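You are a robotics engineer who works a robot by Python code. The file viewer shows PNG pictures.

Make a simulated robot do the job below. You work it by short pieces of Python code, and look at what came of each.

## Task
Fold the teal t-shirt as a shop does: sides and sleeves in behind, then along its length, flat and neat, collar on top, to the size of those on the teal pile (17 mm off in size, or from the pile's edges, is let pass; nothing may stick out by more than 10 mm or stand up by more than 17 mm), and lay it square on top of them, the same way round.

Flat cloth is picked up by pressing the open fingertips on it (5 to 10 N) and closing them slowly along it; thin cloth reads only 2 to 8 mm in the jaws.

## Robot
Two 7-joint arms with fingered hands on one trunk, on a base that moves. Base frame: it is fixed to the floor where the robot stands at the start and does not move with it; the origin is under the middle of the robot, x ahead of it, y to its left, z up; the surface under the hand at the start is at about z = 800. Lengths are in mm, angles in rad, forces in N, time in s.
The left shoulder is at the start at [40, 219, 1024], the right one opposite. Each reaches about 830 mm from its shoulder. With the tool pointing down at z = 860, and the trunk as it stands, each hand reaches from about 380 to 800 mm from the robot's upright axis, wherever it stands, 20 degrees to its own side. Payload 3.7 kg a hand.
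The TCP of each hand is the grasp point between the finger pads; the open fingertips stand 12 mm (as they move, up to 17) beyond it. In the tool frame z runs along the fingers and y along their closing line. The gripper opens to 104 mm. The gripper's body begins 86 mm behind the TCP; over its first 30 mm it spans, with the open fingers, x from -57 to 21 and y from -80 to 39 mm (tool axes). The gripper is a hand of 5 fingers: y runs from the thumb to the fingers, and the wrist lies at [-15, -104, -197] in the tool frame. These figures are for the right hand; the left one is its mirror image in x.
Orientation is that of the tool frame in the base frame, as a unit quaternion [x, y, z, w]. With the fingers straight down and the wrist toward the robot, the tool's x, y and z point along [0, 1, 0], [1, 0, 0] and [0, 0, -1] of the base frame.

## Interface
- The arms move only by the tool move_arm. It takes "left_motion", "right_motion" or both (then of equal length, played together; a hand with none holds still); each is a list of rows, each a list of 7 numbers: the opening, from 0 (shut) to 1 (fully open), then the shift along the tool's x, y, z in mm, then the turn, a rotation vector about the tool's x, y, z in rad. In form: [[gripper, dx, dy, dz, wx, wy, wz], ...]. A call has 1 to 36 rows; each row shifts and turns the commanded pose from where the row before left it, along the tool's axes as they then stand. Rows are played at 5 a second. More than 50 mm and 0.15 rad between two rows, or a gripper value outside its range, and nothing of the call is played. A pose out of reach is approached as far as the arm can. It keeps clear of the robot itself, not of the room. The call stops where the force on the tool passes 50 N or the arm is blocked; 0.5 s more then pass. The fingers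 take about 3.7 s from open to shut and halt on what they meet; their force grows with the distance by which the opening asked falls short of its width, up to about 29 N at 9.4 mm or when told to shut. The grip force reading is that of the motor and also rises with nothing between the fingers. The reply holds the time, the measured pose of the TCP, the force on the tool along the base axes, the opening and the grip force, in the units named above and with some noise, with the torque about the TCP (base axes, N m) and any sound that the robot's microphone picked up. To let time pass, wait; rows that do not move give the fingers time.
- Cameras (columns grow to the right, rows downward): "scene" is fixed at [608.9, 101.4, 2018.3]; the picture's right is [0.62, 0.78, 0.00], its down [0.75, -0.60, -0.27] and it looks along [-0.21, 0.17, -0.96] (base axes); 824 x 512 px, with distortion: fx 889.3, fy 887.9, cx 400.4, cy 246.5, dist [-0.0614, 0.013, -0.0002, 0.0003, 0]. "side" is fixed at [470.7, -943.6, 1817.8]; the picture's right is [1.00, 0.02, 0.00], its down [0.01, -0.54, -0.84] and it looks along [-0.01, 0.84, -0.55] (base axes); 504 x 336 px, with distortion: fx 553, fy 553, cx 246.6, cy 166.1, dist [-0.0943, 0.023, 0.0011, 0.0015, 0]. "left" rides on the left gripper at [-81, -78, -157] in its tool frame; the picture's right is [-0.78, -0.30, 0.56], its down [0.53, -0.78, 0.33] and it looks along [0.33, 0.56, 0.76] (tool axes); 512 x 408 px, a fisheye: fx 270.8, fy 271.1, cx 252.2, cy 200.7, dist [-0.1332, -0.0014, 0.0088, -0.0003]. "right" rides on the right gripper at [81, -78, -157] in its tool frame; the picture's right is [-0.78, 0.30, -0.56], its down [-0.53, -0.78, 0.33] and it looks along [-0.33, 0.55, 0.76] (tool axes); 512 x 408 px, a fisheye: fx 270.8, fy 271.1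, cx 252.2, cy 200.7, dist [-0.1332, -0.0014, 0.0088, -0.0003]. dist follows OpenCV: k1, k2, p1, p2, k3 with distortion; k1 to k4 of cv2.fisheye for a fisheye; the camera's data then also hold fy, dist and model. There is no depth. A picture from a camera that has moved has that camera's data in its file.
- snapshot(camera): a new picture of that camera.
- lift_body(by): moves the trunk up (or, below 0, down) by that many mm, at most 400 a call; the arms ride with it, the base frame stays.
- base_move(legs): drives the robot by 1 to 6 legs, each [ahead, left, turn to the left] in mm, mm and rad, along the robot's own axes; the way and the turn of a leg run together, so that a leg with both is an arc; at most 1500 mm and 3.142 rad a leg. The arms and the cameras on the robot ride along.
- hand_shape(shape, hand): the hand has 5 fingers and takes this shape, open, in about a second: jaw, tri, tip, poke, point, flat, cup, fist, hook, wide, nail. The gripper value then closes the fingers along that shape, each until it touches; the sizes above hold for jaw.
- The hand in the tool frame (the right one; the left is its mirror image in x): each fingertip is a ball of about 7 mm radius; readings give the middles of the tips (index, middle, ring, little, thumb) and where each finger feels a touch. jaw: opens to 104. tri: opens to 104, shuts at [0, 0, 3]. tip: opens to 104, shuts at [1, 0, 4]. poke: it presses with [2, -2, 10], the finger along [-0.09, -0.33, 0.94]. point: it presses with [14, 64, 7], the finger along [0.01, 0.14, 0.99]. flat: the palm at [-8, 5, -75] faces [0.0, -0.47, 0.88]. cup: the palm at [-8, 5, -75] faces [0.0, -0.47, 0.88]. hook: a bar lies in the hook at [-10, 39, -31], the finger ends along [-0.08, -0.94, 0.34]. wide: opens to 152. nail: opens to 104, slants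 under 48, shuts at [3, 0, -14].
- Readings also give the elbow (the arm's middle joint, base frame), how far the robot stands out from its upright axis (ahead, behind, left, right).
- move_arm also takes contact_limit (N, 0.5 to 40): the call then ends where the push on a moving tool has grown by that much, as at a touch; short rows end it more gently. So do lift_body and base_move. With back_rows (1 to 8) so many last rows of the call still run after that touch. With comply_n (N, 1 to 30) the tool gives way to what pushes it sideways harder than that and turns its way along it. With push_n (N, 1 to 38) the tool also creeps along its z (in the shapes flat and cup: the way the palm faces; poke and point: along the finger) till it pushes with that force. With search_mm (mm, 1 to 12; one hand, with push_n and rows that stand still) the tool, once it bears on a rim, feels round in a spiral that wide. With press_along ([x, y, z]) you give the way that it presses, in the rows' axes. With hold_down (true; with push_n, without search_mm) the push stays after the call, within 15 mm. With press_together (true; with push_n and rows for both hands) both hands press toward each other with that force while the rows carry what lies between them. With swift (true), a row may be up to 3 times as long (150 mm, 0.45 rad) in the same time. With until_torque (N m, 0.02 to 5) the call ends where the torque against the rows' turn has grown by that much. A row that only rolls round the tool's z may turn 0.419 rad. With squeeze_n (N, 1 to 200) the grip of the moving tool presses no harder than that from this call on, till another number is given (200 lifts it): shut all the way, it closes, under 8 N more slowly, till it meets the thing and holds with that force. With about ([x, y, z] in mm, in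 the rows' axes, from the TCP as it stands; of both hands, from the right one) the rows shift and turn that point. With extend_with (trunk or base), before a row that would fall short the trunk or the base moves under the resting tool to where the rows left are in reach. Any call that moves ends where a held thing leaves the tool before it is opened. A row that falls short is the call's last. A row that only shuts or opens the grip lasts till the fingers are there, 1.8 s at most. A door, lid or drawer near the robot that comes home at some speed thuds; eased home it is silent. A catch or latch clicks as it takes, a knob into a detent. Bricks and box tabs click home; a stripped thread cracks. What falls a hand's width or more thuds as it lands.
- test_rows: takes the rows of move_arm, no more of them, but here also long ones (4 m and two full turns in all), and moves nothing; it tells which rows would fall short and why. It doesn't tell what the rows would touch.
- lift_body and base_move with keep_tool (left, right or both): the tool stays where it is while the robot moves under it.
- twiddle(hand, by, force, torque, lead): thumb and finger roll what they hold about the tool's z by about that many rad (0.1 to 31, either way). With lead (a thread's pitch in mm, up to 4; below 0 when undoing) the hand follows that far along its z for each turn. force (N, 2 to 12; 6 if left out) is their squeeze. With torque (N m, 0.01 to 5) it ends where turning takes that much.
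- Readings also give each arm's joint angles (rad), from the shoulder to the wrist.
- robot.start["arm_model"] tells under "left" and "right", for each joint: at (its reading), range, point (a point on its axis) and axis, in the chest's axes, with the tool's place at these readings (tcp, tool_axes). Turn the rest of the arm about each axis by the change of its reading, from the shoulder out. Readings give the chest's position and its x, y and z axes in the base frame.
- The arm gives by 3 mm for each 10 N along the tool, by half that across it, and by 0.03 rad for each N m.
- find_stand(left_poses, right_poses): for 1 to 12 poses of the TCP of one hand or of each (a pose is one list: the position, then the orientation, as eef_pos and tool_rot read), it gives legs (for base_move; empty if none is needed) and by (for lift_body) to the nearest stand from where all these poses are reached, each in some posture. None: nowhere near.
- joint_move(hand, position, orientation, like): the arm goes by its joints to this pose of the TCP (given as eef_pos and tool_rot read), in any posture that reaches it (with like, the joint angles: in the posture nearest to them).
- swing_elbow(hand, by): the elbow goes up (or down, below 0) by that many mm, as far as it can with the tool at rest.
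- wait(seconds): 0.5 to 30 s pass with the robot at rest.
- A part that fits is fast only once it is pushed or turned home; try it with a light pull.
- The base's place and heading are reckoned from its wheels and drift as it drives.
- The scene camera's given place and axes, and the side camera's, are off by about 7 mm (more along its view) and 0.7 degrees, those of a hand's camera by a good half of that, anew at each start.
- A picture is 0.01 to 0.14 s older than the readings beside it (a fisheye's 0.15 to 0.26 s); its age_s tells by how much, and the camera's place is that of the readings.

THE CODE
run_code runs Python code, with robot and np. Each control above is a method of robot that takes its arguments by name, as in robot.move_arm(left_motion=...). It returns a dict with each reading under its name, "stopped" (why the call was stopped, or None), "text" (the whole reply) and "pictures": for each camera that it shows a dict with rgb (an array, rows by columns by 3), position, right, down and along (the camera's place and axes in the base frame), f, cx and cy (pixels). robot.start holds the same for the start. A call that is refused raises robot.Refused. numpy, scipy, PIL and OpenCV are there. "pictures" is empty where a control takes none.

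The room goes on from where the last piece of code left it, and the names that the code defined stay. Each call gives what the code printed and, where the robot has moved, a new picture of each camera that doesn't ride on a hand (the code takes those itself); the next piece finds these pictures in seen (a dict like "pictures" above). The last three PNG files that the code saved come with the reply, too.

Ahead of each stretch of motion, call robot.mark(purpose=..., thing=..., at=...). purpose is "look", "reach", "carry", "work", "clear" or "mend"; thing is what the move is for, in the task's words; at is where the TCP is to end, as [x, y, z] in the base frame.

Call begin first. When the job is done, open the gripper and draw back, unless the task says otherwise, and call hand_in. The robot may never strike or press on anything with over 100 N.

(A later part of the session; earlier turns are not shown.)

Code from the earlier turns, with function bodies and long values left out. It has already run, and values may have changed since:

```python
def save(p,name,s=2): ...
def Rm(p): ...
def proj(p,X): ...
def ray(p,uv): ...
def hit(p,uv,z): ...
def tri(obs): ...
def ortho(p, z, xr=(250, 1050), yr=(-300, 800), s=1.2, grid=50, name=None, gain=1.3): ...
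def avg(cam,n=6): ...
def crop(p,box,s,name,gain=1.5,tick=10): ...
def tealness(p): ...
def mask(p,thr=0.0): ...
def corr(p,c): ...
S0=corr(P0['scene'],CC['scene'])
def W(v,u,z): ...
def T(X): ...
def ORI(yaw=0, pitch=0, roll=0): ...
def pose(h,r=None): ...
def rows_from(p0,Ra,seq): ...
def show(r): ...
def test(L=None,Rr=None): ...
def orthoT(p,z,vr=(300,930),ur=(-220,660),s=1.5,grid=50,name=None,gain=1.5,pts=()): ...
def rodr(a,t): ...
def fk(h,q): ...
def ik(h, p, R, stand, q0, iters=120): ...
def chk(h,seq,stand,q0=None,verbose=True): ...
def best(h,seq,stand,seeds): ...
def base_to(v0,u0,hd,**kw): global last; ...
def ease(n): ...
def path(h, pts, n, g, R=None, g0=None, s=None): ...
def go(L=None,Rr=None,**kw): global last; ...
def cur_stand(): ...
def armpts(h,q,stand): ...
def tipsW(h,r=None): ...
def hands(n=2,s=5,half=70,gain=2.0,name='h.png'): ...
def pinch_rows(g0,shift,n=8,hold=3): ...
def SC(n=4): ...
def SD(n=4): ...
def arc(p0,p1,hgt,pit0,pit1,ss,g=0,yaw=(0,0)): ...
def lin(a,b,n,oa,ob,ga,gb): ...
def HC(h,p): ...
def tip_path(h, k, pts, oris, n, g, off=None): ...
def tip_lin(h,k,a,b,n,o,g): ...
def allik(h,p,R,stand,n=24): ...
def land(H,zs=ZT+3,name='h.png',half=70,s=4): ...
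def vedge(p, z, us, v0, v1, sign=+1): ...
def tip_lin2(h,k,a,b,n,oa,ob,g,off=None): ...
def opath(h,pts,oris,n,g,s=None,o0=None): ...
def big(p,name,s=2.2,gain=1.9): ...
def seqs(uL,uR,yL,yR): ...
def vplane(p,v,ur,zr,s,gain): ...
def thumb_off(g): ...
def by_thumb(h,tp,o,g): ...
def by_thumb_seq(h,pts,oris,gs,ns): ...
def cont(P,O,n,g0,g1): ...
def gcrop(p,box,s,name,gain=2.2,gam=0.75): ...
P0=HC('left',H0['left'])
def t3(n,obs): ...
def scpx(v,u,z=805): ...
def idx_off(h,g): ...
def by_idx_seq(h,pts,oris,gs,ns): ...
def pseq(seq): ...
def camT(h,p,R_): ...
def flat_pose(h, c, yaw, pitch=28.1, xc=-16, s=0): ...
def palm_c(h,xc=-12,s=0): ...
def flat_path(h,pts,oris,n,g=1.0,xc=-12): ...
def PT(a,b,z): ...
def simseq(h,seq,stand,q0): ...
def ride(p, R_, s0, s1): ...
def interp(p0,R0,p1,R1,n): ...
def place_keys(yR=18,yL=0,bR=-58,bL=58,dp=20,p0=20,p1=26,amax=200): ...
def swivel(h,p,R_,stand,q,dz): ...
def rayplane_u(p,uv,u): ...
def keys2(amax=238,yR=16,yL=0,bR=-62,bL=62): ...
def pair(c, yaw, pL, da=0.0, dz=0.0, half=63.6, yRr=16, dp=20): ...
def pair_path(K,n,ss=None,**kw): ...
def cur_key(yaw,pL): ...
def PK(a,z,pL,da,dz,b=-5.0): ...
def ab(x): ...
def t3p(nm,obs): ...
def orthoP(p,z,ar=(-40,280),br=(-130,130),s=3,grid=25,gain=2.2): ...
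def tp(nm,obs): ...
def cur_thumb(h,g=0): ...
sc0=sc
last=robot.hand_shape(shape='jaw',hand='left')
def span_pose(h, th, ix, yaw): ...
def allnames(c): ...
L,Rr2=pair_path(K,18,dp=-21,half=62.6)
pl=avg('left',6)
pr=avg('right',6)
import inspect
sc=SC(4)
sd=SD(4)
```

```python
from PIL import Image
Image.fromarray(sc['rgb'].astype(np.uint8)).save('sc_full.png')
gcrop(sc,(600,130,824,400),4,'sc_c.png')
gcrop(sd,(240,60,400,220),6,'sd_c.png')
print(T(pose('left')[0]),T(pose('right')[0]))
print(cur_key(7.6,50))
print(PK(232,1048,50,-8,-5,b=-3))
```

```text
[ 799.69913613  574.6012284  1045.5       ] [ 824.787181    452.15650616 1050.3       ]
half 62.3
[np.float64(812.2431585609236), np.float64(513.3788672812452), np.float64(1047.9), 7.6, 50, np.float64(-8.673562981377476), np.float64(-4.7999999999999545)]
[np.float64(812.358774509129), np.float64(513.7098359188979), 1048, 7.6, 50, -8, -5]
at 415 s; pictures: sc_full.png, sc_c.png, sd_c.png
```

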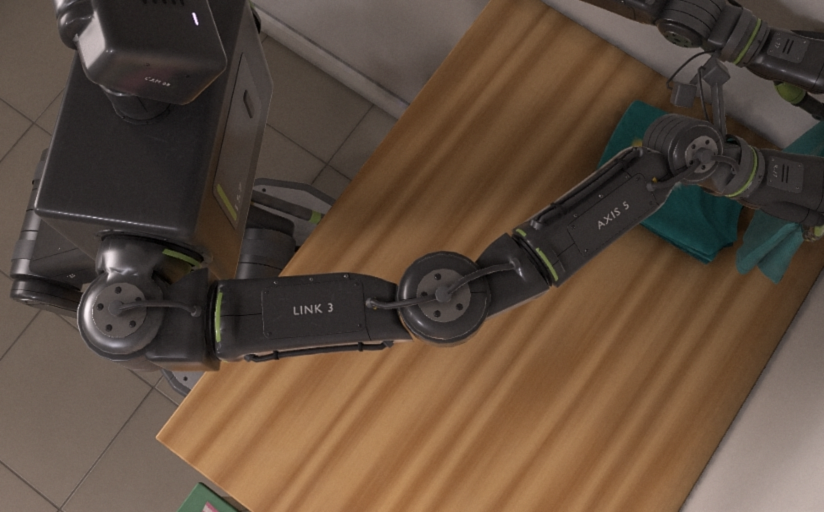

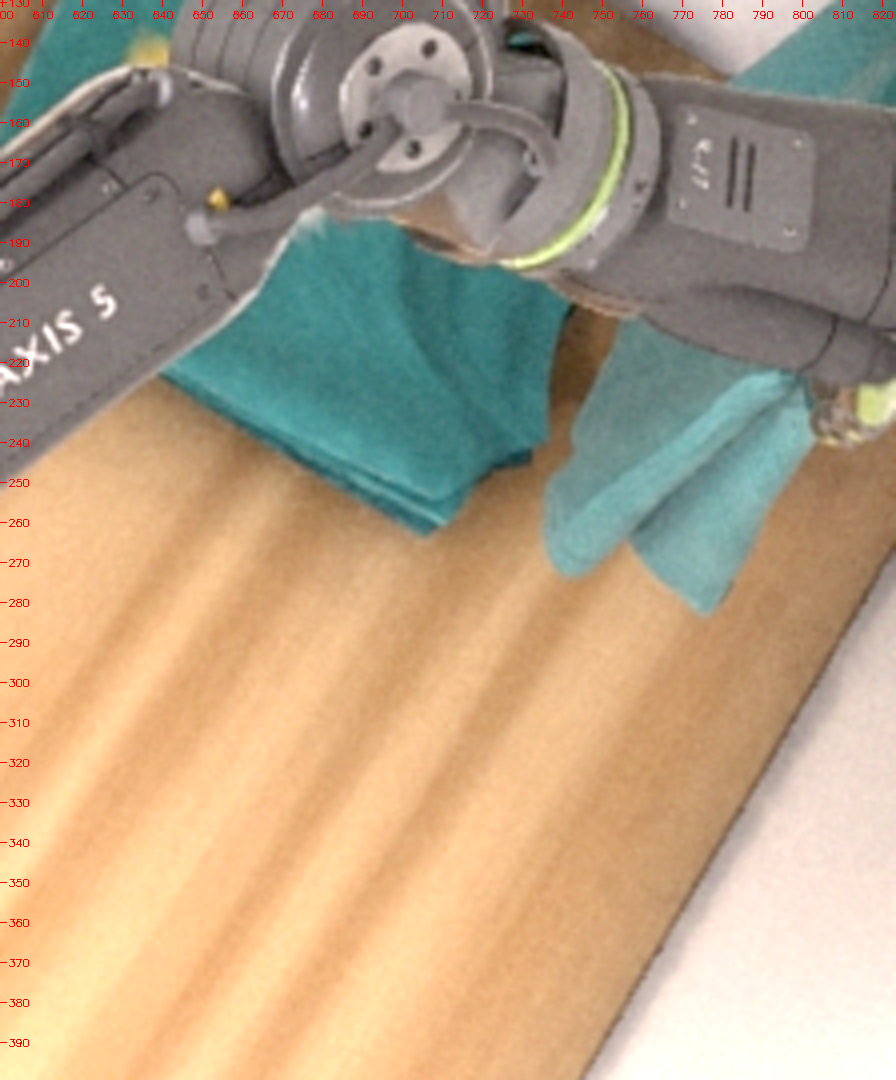

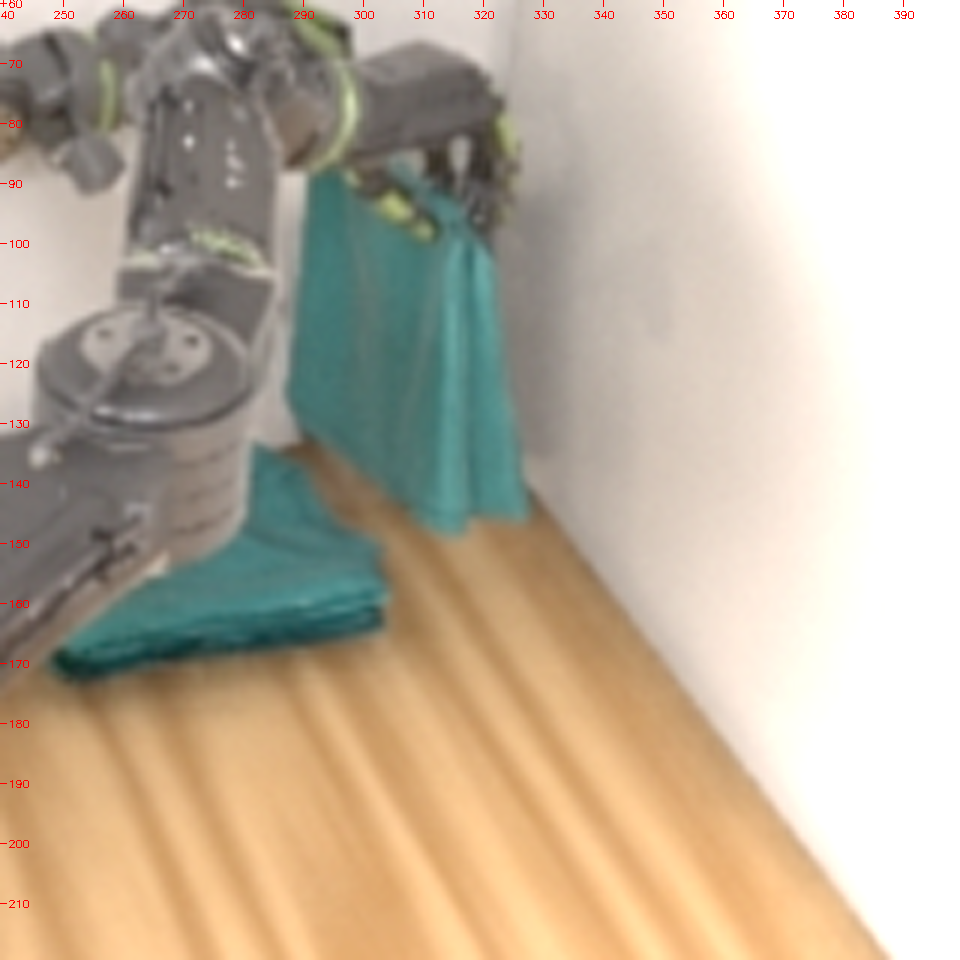

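```python
X1=tp('hem R',[(sc,(742,274)),(sd,(315,149))])
X2=tp('shoulder R',[(sc,(776,283)),(sd,(327,146))])
X3=tp('pile sh R',[(sc,(709,254)),(sd,(303.5,158))])
print(X1,X2,X3)
for X in (X1,X2,X3):
    if X is not None: print(ab(X))
hl=robot.snapshot(camera='left'); hr=robot.snapshot(camera='right')
def getpic(r,c):
    return r['pictures'][c] if 'pictures' in r else r
pl=getpic(hl,'left'); pr=getpic(hr,'right')
im=np.hstack([pl['rgb'],pr['rgb']]).astype(np.uint8)
Image.fromarray(im).resize((im.shape[1]*2,im.shape[0]*2),Image.LANCZOS).save('hands.png')
```

```text
hem R abz [230.7 -97.2 858.8] [[-1.1, -1.5], [0.7, 0.1]]
shoulder R abz [280.4 -86.6 853.5] [[0.0, 0.0], [-0.0, 0.0]]
pile sh R abz [191.7 -81.1 824. ] [[1.4, 2.0], [-1.0, -0.1]]
[671.62266763 635.32756198 858.80906911] [712.66379755 665.24700164 853.45405822] [629.39934081 634.21582076 823.99400553]
[108.6 136.2 858.8]
[153.2 160.4 853.5]
[ 66.6 140.6 824. ]
at 415 s; pictures: none, as the robot has not moved
```

```python
import os
print(os.getcwd())
im=np.hstack([pl['rgb'],pr['rgb']]).astype(float)
im=(np.clip(im/255*1.6,0,1)**0.8*255).astype(np.uint8)
Image.fromarray(im).resize((int(im.shape[1]*1.8),int(im.shape[0]*1.8)),Image.LANCZOS).save('hands_a.png')
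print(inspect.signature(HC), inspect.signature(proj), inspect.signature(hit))
```

```text
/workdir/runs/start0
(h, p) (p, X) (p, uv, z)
at 415 s; pictures: hands_a.png
```

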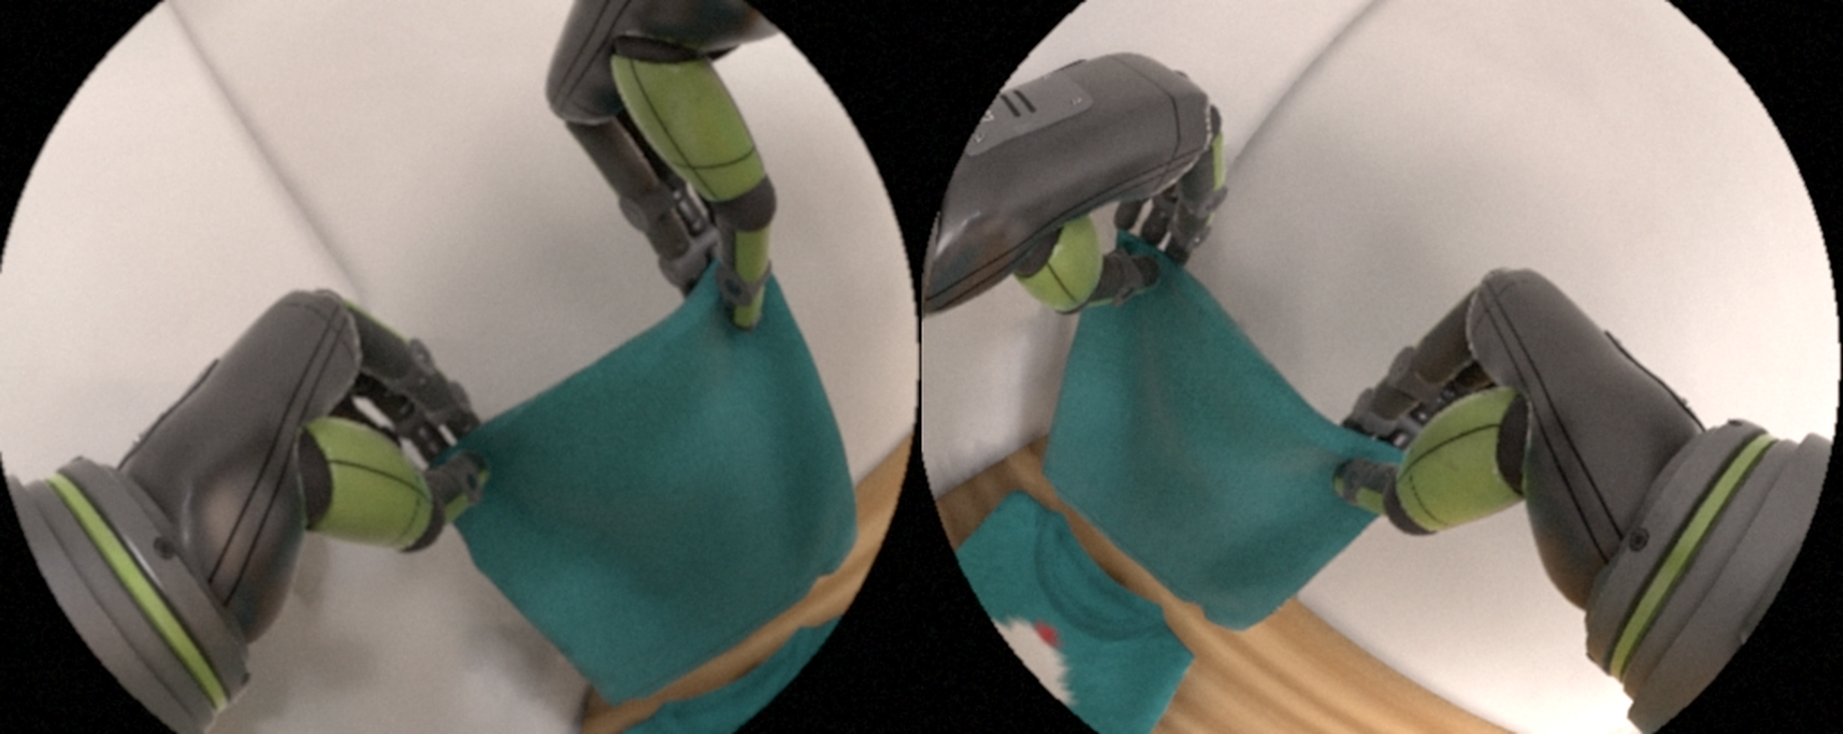

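```python
cl=HC('left',pl); cr=HC('right',pr)
tp('hem L',[(cl,(340,392)),(cr,(67.4,262))])
tp('hem R',[(cl,(474,305)),(cr,(179.7,349))])
tp('notch',[(cl,(454,321)),(cr,(153.6,336))])
tp('hem R 4',[(cl,(474,305)),(cr,(179.7,349)),(sc,(742,274)),(sd,(315,149))])
tp('hem L 3',[(cl,(340,392)),(cr,(67.4,262)),(sd,(287.5,126))])
# pile refs in right cam
for nm,uv in [('pile neck R',(1193/1.8-512,657/1.8)),('pile sh L',(1018/1.8-512,490/1.8)),('pile neckL',(1060/1.8-512,513/1.8)),('pile neck R2',(1160/1.8-512,607/1.8))]:
    X=hit(cr,uv,836); print(nm,np.round(ab(T(X)),1))
```

```text
hem L abz [205.9  63.7 884.5] [[6.5, -5.4], [-5.6, -2.5]]
hem R abz [ 273.7 -119.8  801.1] [[4.4, -4.7], [-5.1, -3.4]]
notch abz [237.3 -70.  851.7] [[4.3, -3.8], [-4.2, -3.2]]
hem R 4 abz [ 230.7 -100.2  862.8] [[4.4, -7.7], [-9.4, -0.9], [-0.8, -0.3], [1.3, -0.5]]
hem L 3 abz [212.6  69.5 868.5] [[7.0, -2.4], [-6.4, -2.2], [1.2, -0.8]]
Traceback (most recent call last):
  File "code213", line 9, in <module>
    X=hit(cr,uv,836); print(nm,np.round(ab(T(X)),1))
                                        ~~^^^^^^
  File "code177", line 4, in ab
    d=np.array(x[:2])-PO; return np.round([d@ea,d@eb,x[2]],1)
      ~~~~~~~~~~~~~~~^~~
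ValueError: operands could not be broadcast together with shapes (1,3) (2,)
at 415 s; pictures: none, as the robot has not moved
```

```python
k0=cur_key(7.6,50)
K=[k0,PK(235,1020,50,-8,-5,b=-3),PK(218,1003,50,-8,-5,b=-3),PK(180,995,50,-8,-5,b=-2),PK(155,980,50,-8,-5,b=-2)]
res=pair_path(K,14,dp=-21,half=62.6)
print(type(res),len(res),len(res[0]))
Ls,Rs=res
K2=[K[-1],PK(120,952,50,-8,-5,b=-3),PK(85,918,49,-8,-5,b=-3),PK(55,888,48,-8,-5,b=-3),PK(36,868,48,-8,-4,b=-3),PK(17,856,48,-8,-3,b=-3)]
L2,R2=pair_path(K2,20,dp=-21,half=62.6)
print(last.keys())
st=cur_stand(); print(st)
```

```text
half 62.3
<class 'tuple'> 2 14
dict_keys(['stopped', 'text', 't', 'left_eef_pos', 'left_tool_rot', 'left_wrist_force', 'left_ft_torque', 'left_opening', 'left_grip_force', 'left_shape', 'left_fingertips', 'left_joint angles', 'left_elbow', 'right_eef_pos', 'right_tool_rot', 'right_wrist_force', 'right_ft_torque', 'right_opening', 'right_grip_force', 'right_shape', 'right_fingertips', 'right_joint angles', 'right_elbow', "left joints allow a turn about the tool's z of", "right joints allow a turn about the tool's z of", 'trunk travel left (down, up)', 'robot x, y, heading', 'stands out', 'chest position', 'chest axes', 'pictures'])
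(np.float64(156.23332480210456), np.float64(80.82152078054517), np.float64(26.821017752864073), 1126.2)
at 415 s; pictures: none, as the robot has not moved
```

```python
out=simseq('left',Ls+L2,st,np.array(last['left_joint angles']))
for i in range(0,len(out),3):
    q,ep,er,el,wr=out[i]; print(i,np.round(ep,1),np.round(er,3),np.round(el),np.round(wr))
out=simseq('right',Rs+R2,st,np.array(last['right_joint angles']))
for i in range(0,len(out),6):
    q,ep,er,el,wr=out[i]; print(i,np.round(ep,1),np.round(er,3),np.round(el),np.round(wr))
print(Ls[0][2],Rs[0][2])
print(np.round(T(Ls[-1][0])),np.round(T(Rs[-1][0])))
try: print(test(Ls,Rs))
except Exception as e: print('E',e)
```

```text
0 0.0 0.0 [ 295.  524. 1044.] [ 582.  561. 1090.]
3 0.1 0.0 [ 296.  519. 1036.] [ 585.  561. 1068.]
6 0.0 0.0 [ 273.  524. 1003.] [ 561.  559. 1045.]
9 0.0 0.0 [239. 531. 977.] [ 525.  555. 1037.]
12 0.1 0.0 [221. 532. 963.] [ 507.  552. 1026.]
15 0.0 0.0 [215. 532. 958.] [ 501.  551. 1021.]
18 0.2 0.0 [196. 531. 945.] [ 483.  548. 1007.]
21 0.2 0.0 [169. 528. 927.] [456. 544. 984.]
24 0.2 0.0 [138. 523. 914.] [428. 541. 958.]
27 0.2 0.0 [110. 516. 902.] [401. 537. 933.]
30 0.1 0.0 [ 89. 509. 895.] [380. 534. 914.]
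33 0.0 0.0 [ 79. 506. 893.] [370. 533. 909.]
0 0.1 0.0 [ 541.   96. 1143.] [ 660.  363. 1170.]
6 0.0 0.0 [ 554.   80. 1120.] [ 638.  361. 1125.]
12 0.0 0.0 [ 565.   62. 1109.] [ 584.  355. 1106.]
18 0.1 0.0 [ 567.   57. 1098.] [ 560.  351. 1087.]
24 0.2 0.0 [ 562.   58. 1069.] [ 507.  344. 1038.]
30 0.1 0.0 [ 551.   63. 1040.] [460. 338. 992.]
0.0 0.0
[724. 566. 978.] [748. 443. 982.]
every row is in reach
left fingertips at the last pose, as now bent (base frame): [[547.0, 746.0, 984.0], [539.0, 761.0, 984.0], [528.0, 773.0, 983.0], [514.0, 783.0, 991.0], [534.0, 744.0, 975.0]]
right fingertips at the last pose, as now bent (base frame): [[592.0, 643.0, 981.0], [604.0, 630.0, 980.0], [610.0, 616.0, 982.0], [617.0, 600.0, 994.0], [584.0, 629.0, 972.0]]
None
at 415 s; pictures: scene, side
```

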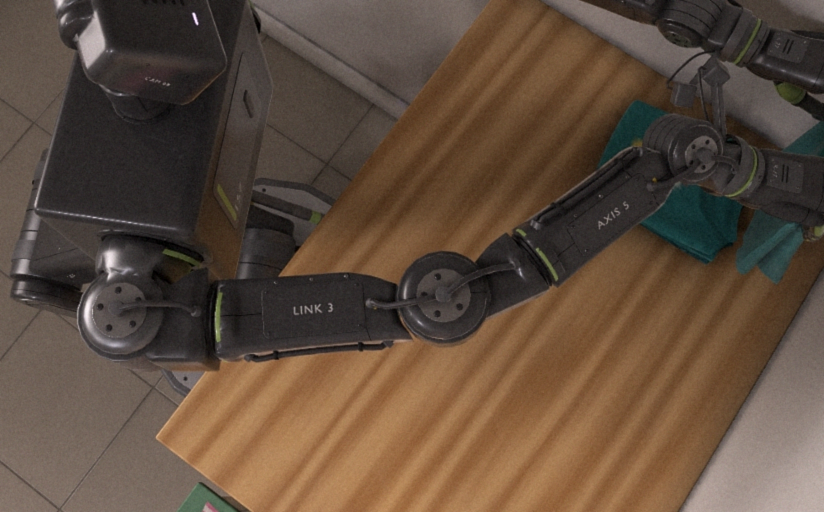

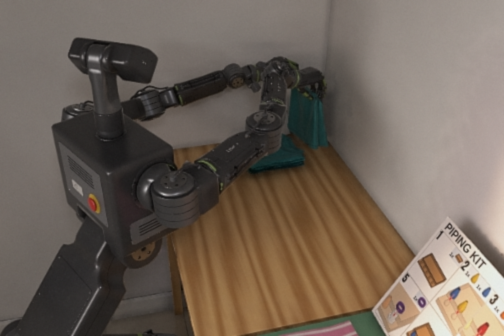

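```python
robot.mark(purpose='carry',thing='teal t-shirt',at=[float(x) for x in W(*PT(17,-3,856))])
r=go(Ls,Rs)
sc=SC(3); sd=SD(3)
gcrop(sc,(560,70,824,330),4,'sc_c1.png')
gcrop(sd,(220,60,360,200),6,'sd_c1.png')
print(last['left_wrist_force'],last['right_wrist_force'],last['left_opening'],last['right_opening'],T(np.array(last['left_elbow'])))
```

```text
left vuz [723.7 565.6 977.9] F [0.9, -0.5, -0.5] open 8.4 grip 14.0 elbow [218. 530. 958.] q [0.871, 0.55, -0.674, 1.381, 0.508, -0.353, 0.36]
right vuz [747.1 443.7 982.8] F [0.2, 0.7, 0.0] open 0.0 grip 11.4 elbow [ 562.   59. 1110.] q [1.524, 0.007, -1.557, 1.121, 0.4, -1.197, 1.41]
t 418.6 stopped None base [127.3, 116.8, 0.754] chest [126.3, 121.2, 1124.0]
[0.9, -0.5, -0.5] [0.2, 0.7, 0.0] 8.4 0.0 [218.11661408 530.00111572 957.9       ]
at 419 s; pictures: scene, side, sc_c1.png, sd_c1.png
```

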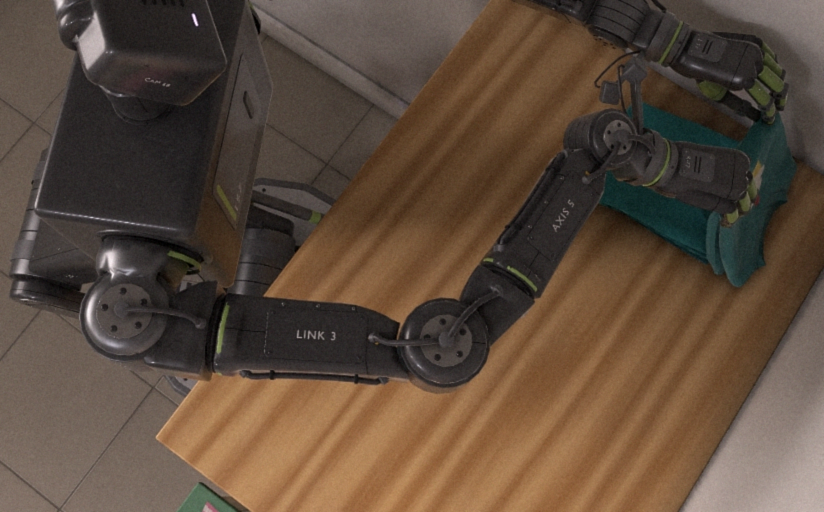

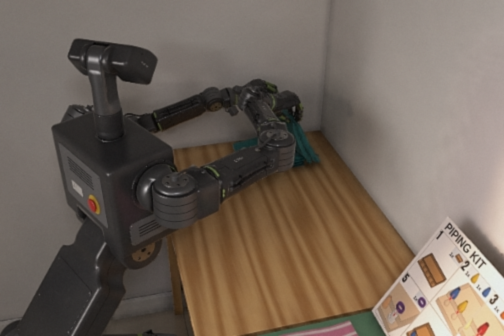

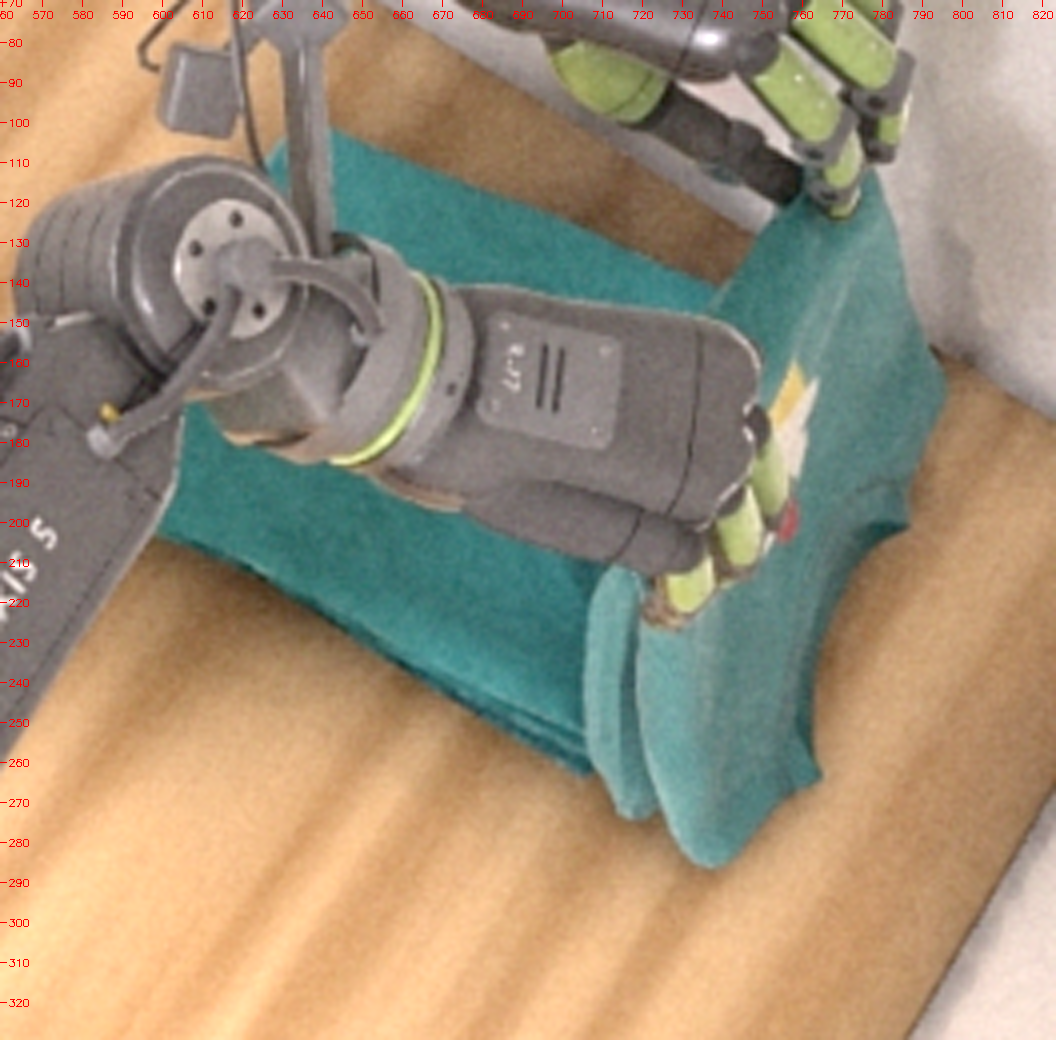

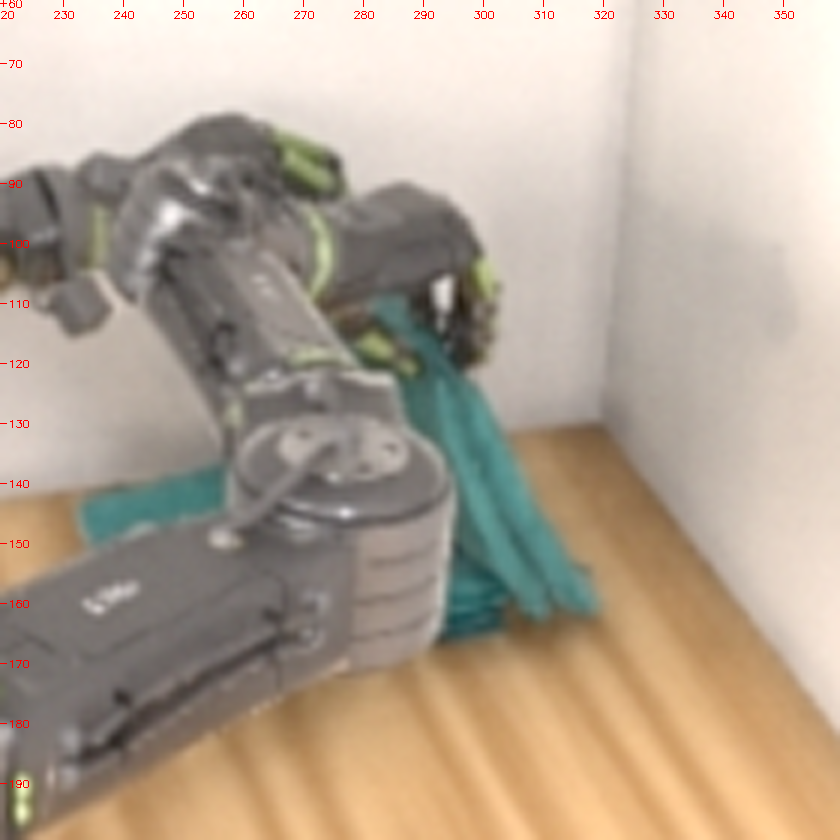

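```python
tp('hem R',[(sc,(718,274)),(sd,(309.5,162))])
tp('sh R',[(sc,(737,286)),(sd,(318,161.5))])
def hab(p,uv,z):
    X=np.array(hit(p,uv,z)).reshape(-1); return ab(T(X))
for nm,uv in [('hem R',(718,274)),('shR',(737,286)),('neckR',(765,263)),('neckL',(786,201)),('shL',(796,165)),('pile R low',(707,263))]:
    print(nm,[hab(sc,uv,z) for z in (810,825,840)])
```

```text
hem R abz [213.2 -94.4 810. ] [[-0.3, -0.5], [0.3, 0.0]]
sh R abz [245.  -96.4 805.5] [[-0.3, -0.4], [0.2, 0.0]]
hem R [array([214. , -94.8, 810. ]), array([ 210.8, -100.6,  825. ]), array([ 207.6, -106.4,  840. ])]
shR [array([244.6, -98.5, 810. ]), array([ 241. , -104.3,  825. ]), array([ 237.4, -110. ,  840. ])]
neckR [array([267.8, -48.9, 810. ]), array([264. , -55.3, 825. ]), array([260.1, -61.6, 840. ])]
neckL [array([261.6,  52.1, 810. ]), array([257.8,  44.5, 825. ]), array([254. ,  36.9, 840. ])]
shL [array([255.1, 111.3, 810. ]), array([251.4, 103. , 825. ]), array([247.7,  94.6, 840. ])]
pile R low [array([194. , -87.2, 810. ]), array([191.1, -93.1, 825. ]), array([188.1, -98.9, 840. ])]
at 419 s; pictures: none, as the robot has not moved
```

```python
k0=cur_key(7.6,50)
K2=[k0,PK(120,952,50,-8,-5,b=-2.5),PK(85,918,49,-8,-5,b=-3),PK(55,888,48,-8,-5,b=-3),PK(36,868,48,-8,-4,b=-3)]
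L2,R2=pair_path(K2,18,dp=-21,half=62.6)
r=go(L2,R2)
sc=SC(4); sd=SD(4)
gcrop(sc,(560,60,824,320),4,'sc_c2.png')
gcrop(sd,(200,80,340,200),7,'sd_c2.png')
o=orthoP(sc,852); Image.fromarray(o).save('or2.png') if isinstance(o,np.ndarray) else o.save('or2.png')
```

```text
half 61.9
left vuz [606.7 550.  866.1] F [0.8, -0.1, -0.7] open 8.4 grip 14.4 elbow [ 98. 509. 896.] q [0.354, 0.675, -0.456, 1.684, 0.347, -0.232, 0.4]
right vuz [630.6 425.9 869.5] F [0.3, 1.1, 0.2] open 0.0 grip 12.2 elbow [ 550.   60. 1048.] q [1.326, -0.016, -1.696, 1.415, 0.209, -1.461, 1.684]
t 422.8 stopped None base [127.3, 116.8, 0.754] chest [125.4, 120.6, 1126.0]
at 423 s; pictures: scene, side, sc_c2.png, sd_c2.png, or2.png
```

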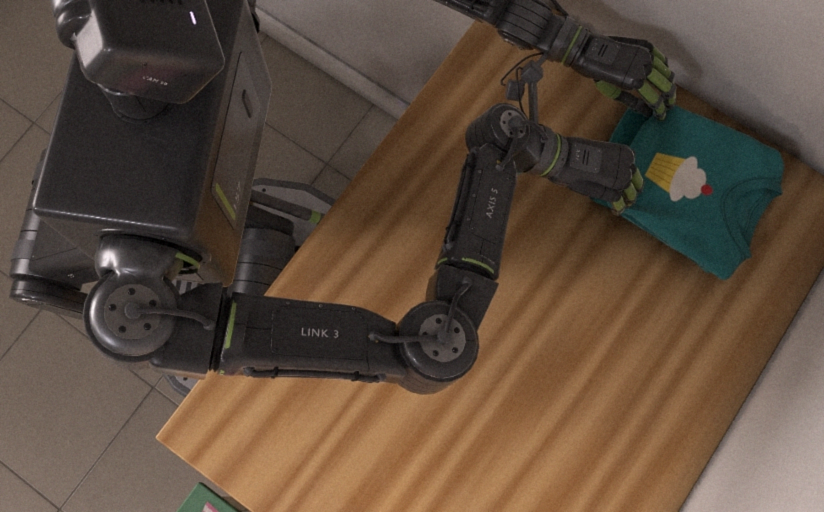

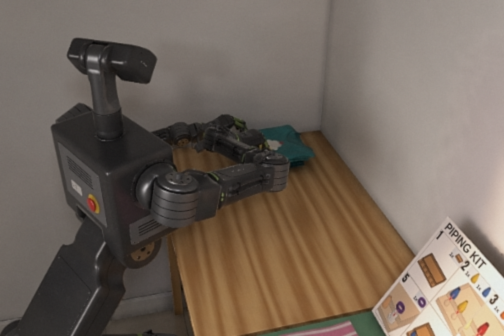

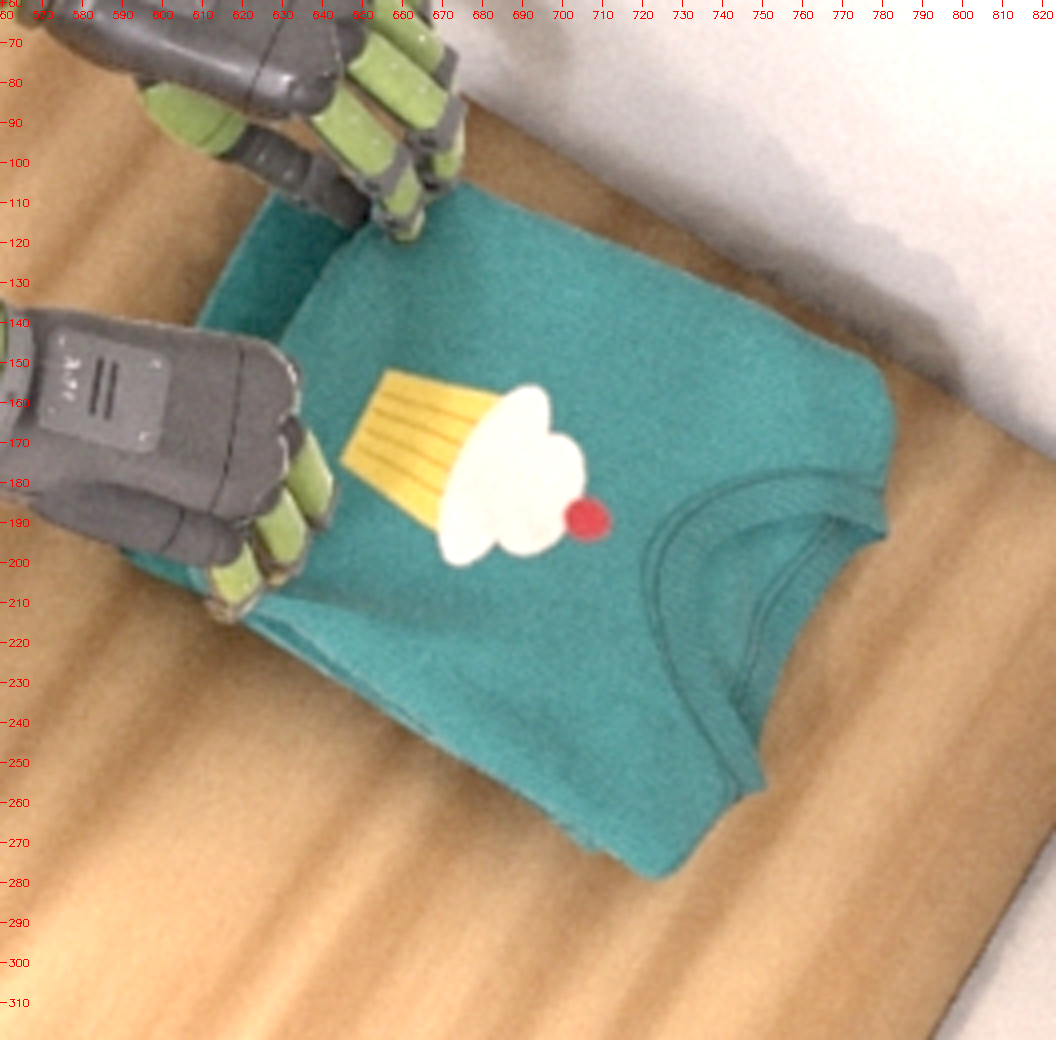

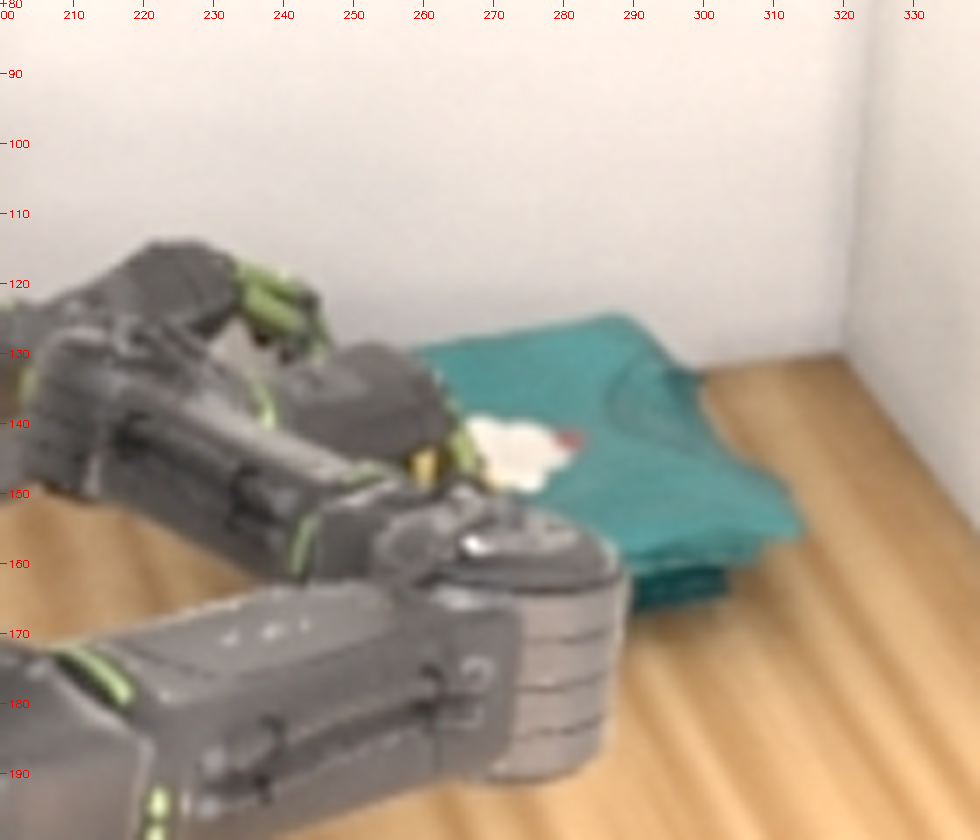

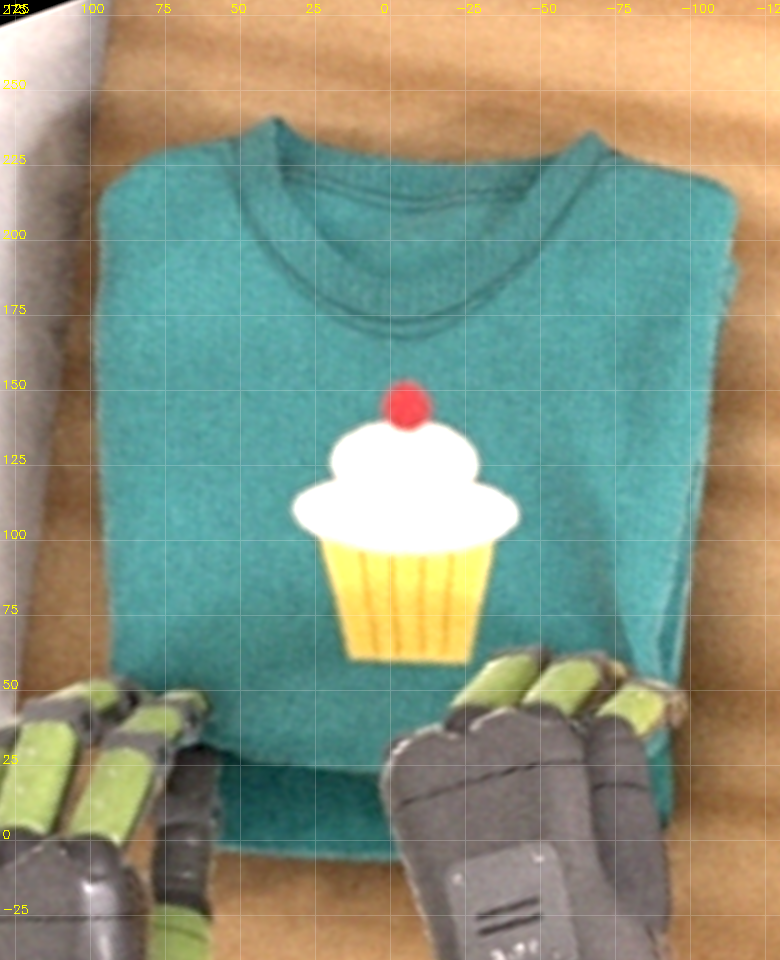

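```python
tp('sh R',[(sc,(725,279)),(sd,(314,155))])
tp('hem R',[(sc,(707,272)),(sd,(308,159))])
tp('sh L',[(sc,(778,151)),(sd,(288,124.5))])
tp('neck L',[(sc,(781,193)),(sd,(300,133))])
tp('neck R',[(sc,(751,256)),(sd,(311,149))])
tp('cherry',[(sc,(706.3,189.3)),(sd,(281,142.3))])
fs=sorted([f for f in os.listdir('.') if f.endswith('.png')],key=os.path.getmtime)
print(len(fs),fs[-70:])
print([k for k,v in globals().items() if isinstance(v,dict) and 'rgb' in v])
```

```text
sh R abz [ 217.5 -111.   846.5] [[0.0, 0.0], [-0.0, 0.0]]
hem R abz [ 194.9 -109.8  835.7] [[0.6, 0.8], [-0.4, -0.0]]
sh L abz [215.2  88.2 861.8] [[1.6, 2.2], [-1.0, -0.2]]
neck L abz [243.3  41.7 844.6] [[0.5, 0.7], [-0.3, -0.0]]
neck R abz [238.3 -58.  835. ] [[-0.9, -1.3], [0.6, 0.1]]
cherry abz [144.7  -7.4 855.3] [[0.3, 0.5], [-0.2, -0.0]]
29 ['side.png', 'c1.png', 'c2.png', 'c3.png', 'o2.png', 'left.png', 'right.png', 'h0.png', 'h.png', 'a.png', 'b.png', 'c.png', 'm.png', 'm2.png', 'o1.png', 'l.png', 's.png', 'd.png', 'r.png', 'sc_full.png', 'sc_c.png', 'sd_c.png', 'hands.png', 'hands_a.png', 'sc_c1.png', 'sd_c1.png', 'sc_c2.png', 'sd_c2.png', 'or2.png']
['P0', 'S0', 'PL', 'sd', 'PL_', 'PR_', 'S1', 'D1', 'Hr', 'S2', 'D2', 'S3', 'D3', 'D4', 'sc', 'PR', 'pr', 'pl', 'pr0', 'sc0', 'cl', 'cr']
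at 423 s; pictures: none, as the robot has not moved
```

```python
def sv(o,n):
    (Image.fromarray(o) if isinstance(o,np.ndarray) else o).save(n)
for k in ['P0','S0','S1','S2','S3','sc0','pr0']:
    print(k,globals()[k]['rgb'].shape,np.round(globals()[k]['position']))
oa=orthoP(P0 if P0['rgb'].shape[1]==824 else S0,836); ob=orthoP(sc0,856)
sv(np.hstack([np.array(oa),np.array(ob)]),'cmp1.png')
```

```text
P0 (408, 512, 3) [ 351.  399. 1048.]
S0 (512, 824, 3) [ 610.  101. 2017.]
S1 (512, 824, 3) [ 610.  101. 2017.]
S2 (512, 824, 3) [ 610.  101. 2017.]
S3 (512, 824, 3) [ 610.  101. 2017.]
sc0 (512, 824, 3) [ 610.  101. 2017.]
pr0 (408, 512, 3) [282.  64. 836.]
at 423 s; pictures: cmp1.png
```

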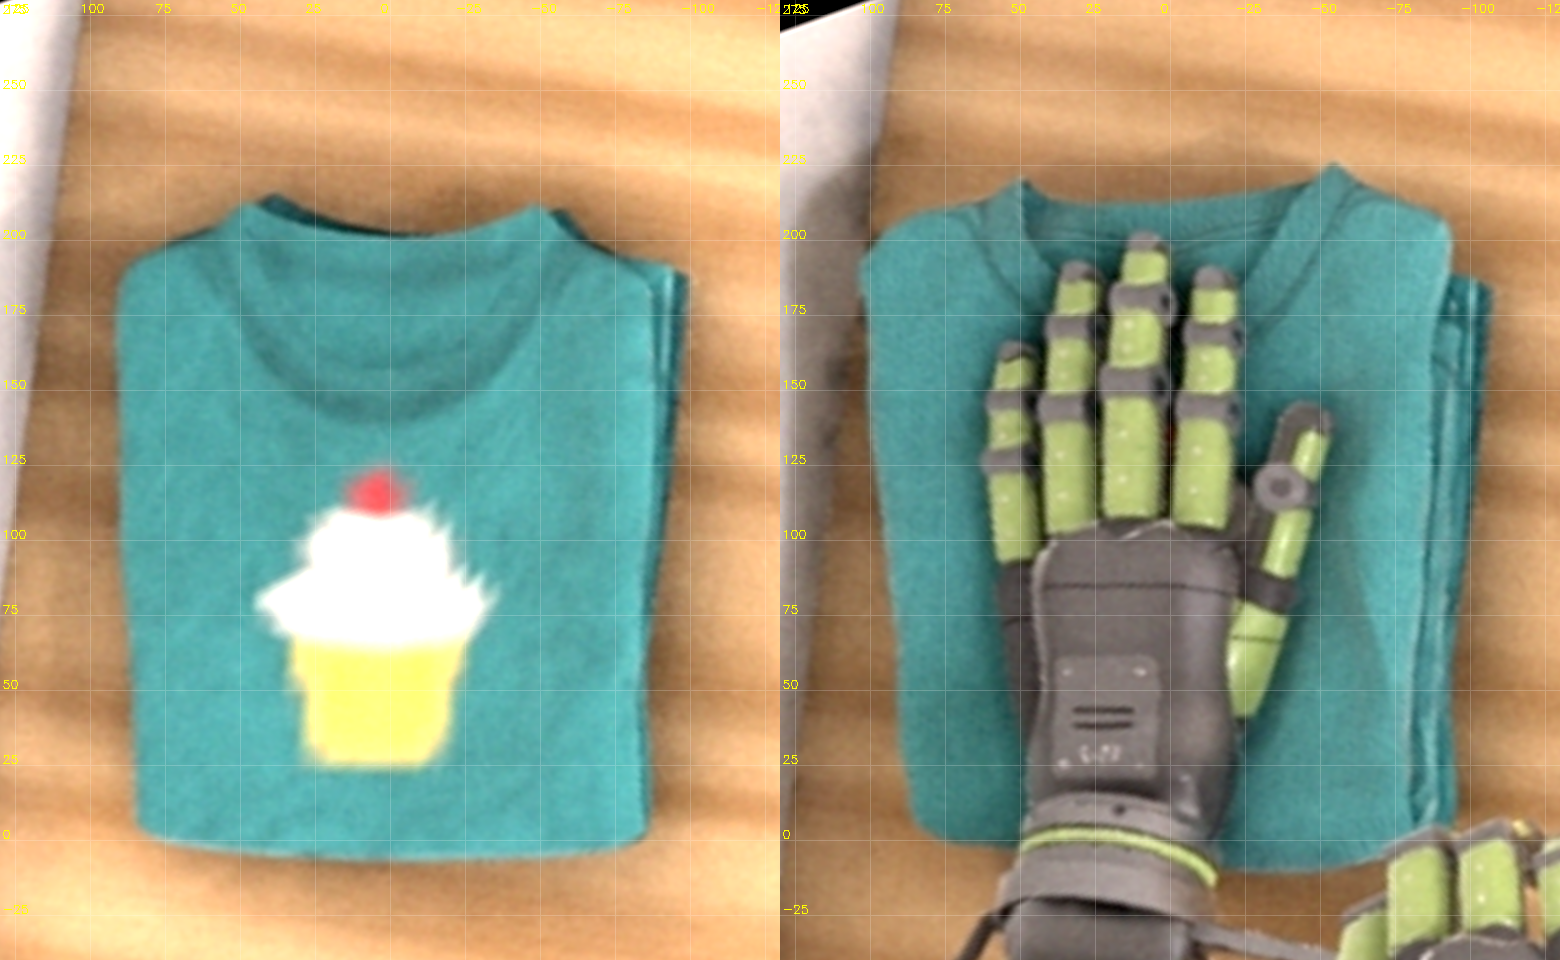

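```python
pl=robot.snapshot(camera='left')['pictures']['left']; pr=robot.snapshot(camera='right')['pictures']['right']
im=np.hstack([pl['rgb'],pr['rgb']]).astype(float)
im=(np.clip(im/255*1.6,0,1)**0.8*255).astype(np.uint8)
Image.fromarray(im).resize((int(im.shape[1]*1.8),int(im.shape[0]*1.8)),Image.LANCZOS).save('hands_b.png')
for h in ('left','right'):
    print(h,last[h+'_fingertips'])
    print(np.round(cur_thumb(h),1), ab(cur_thumb(h)))
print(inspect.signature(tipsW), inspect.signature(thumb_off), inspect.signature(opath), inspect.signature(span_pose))
```

```text
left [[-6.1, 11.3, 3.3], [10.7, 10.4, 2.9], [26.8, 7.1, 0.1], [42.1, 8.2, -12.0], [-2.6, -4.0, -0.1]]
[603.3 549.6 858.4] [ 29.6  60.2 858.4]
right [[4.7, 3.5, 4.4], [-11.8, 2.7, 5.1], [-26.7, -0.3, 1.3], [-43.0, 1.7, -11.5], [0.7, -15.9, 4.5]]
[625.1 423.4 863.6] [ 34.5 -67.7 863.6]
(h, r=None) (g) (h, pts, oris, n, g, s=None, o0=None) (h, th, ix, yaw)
at 423 s; pictures: hands_b.png
```

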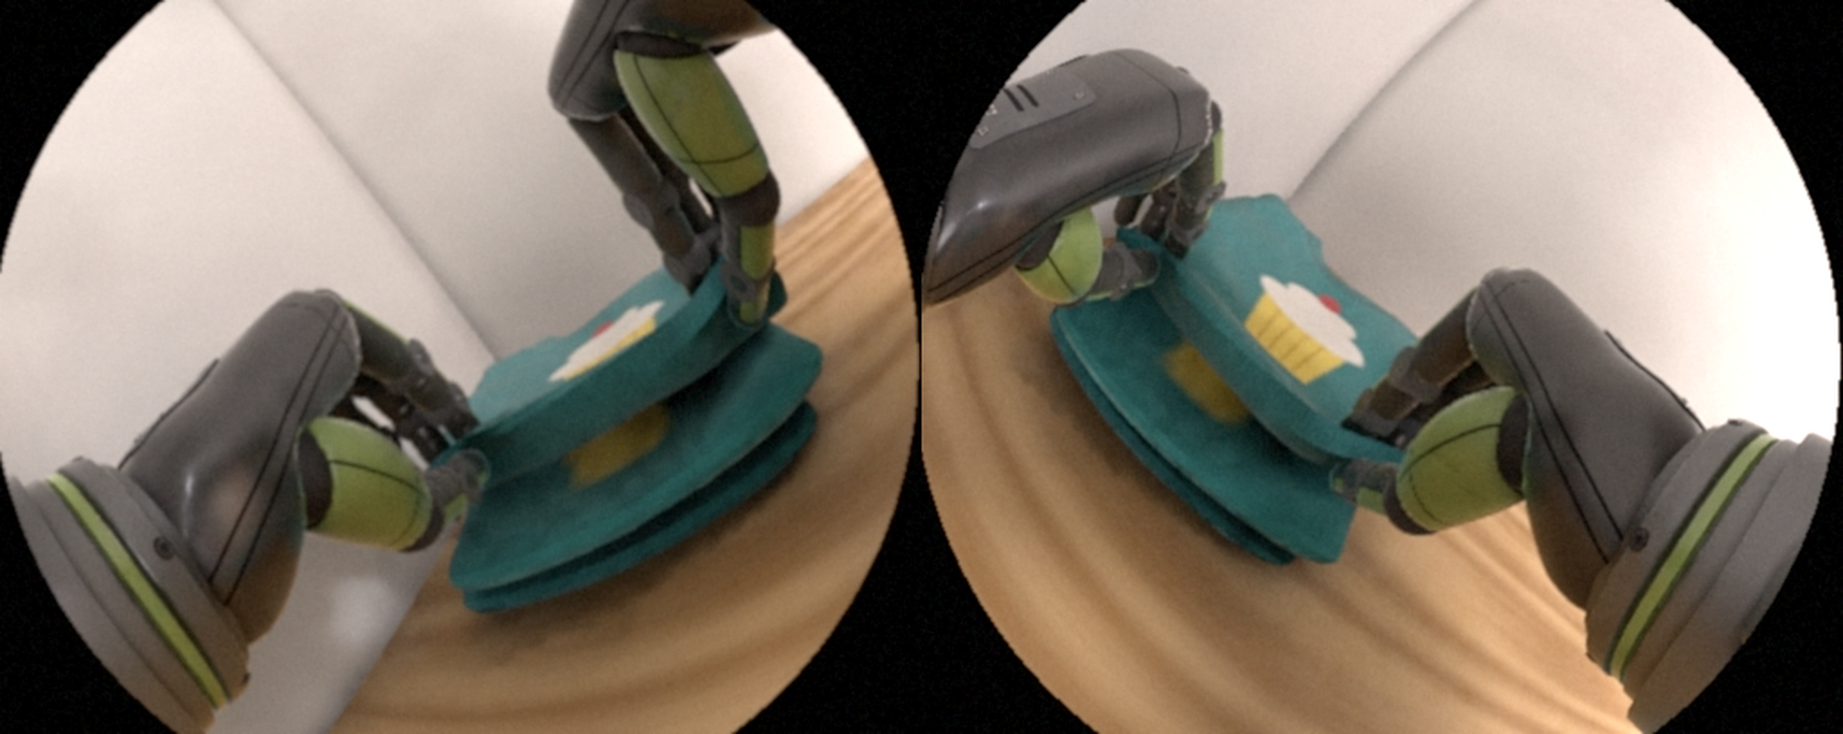

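```python
k0=cur_key(7.6,48)
K3=[k0,PK(22,863,48,-9,-4,b=-1.5),PK(8,859,48,-10.5,-3,b=0)]
L3,R3=pair_path(K3,7,dp=-21,half=62.6)
r=go(L3,R3)
sc=SC(4); sd=SD(4)
gcrop(sd,(200,80,340,200),7,'sd_c3.png')
sv(orthoP(sc,852),'or3.png')
for h in ('left','right'): print(h,ab(cur_thumb(h)))
```

```text
half 63.1
left vuz [576.3 548.2 857.2] F [1.7, 0.0, -0.1] open 8.4 grip 13.9 elbow [ 67. 509. 895.] q [0.248, 0.723, -0.4, 1.765, 0.339, -0.227, 0.414]
right vuz [603.5 426.  861.8] F [1.1, 0.7, 1.3] open 0.0 grip 11.9 elbow [ 538.   61. 1016.] q [1.216, -0.033, -1.602, 1.454, 0.106, -1.534, 1.621]
t 424.7 stopped None base [127.3, 116.8, 0.754] chest [125.1, 120.3, 1125.5]
left [ -1.   62.5 849.6]
right [  7.6 -64.  856. ]
at 425 s; pictures: scene, side, sd_c3.png, or3.png
```

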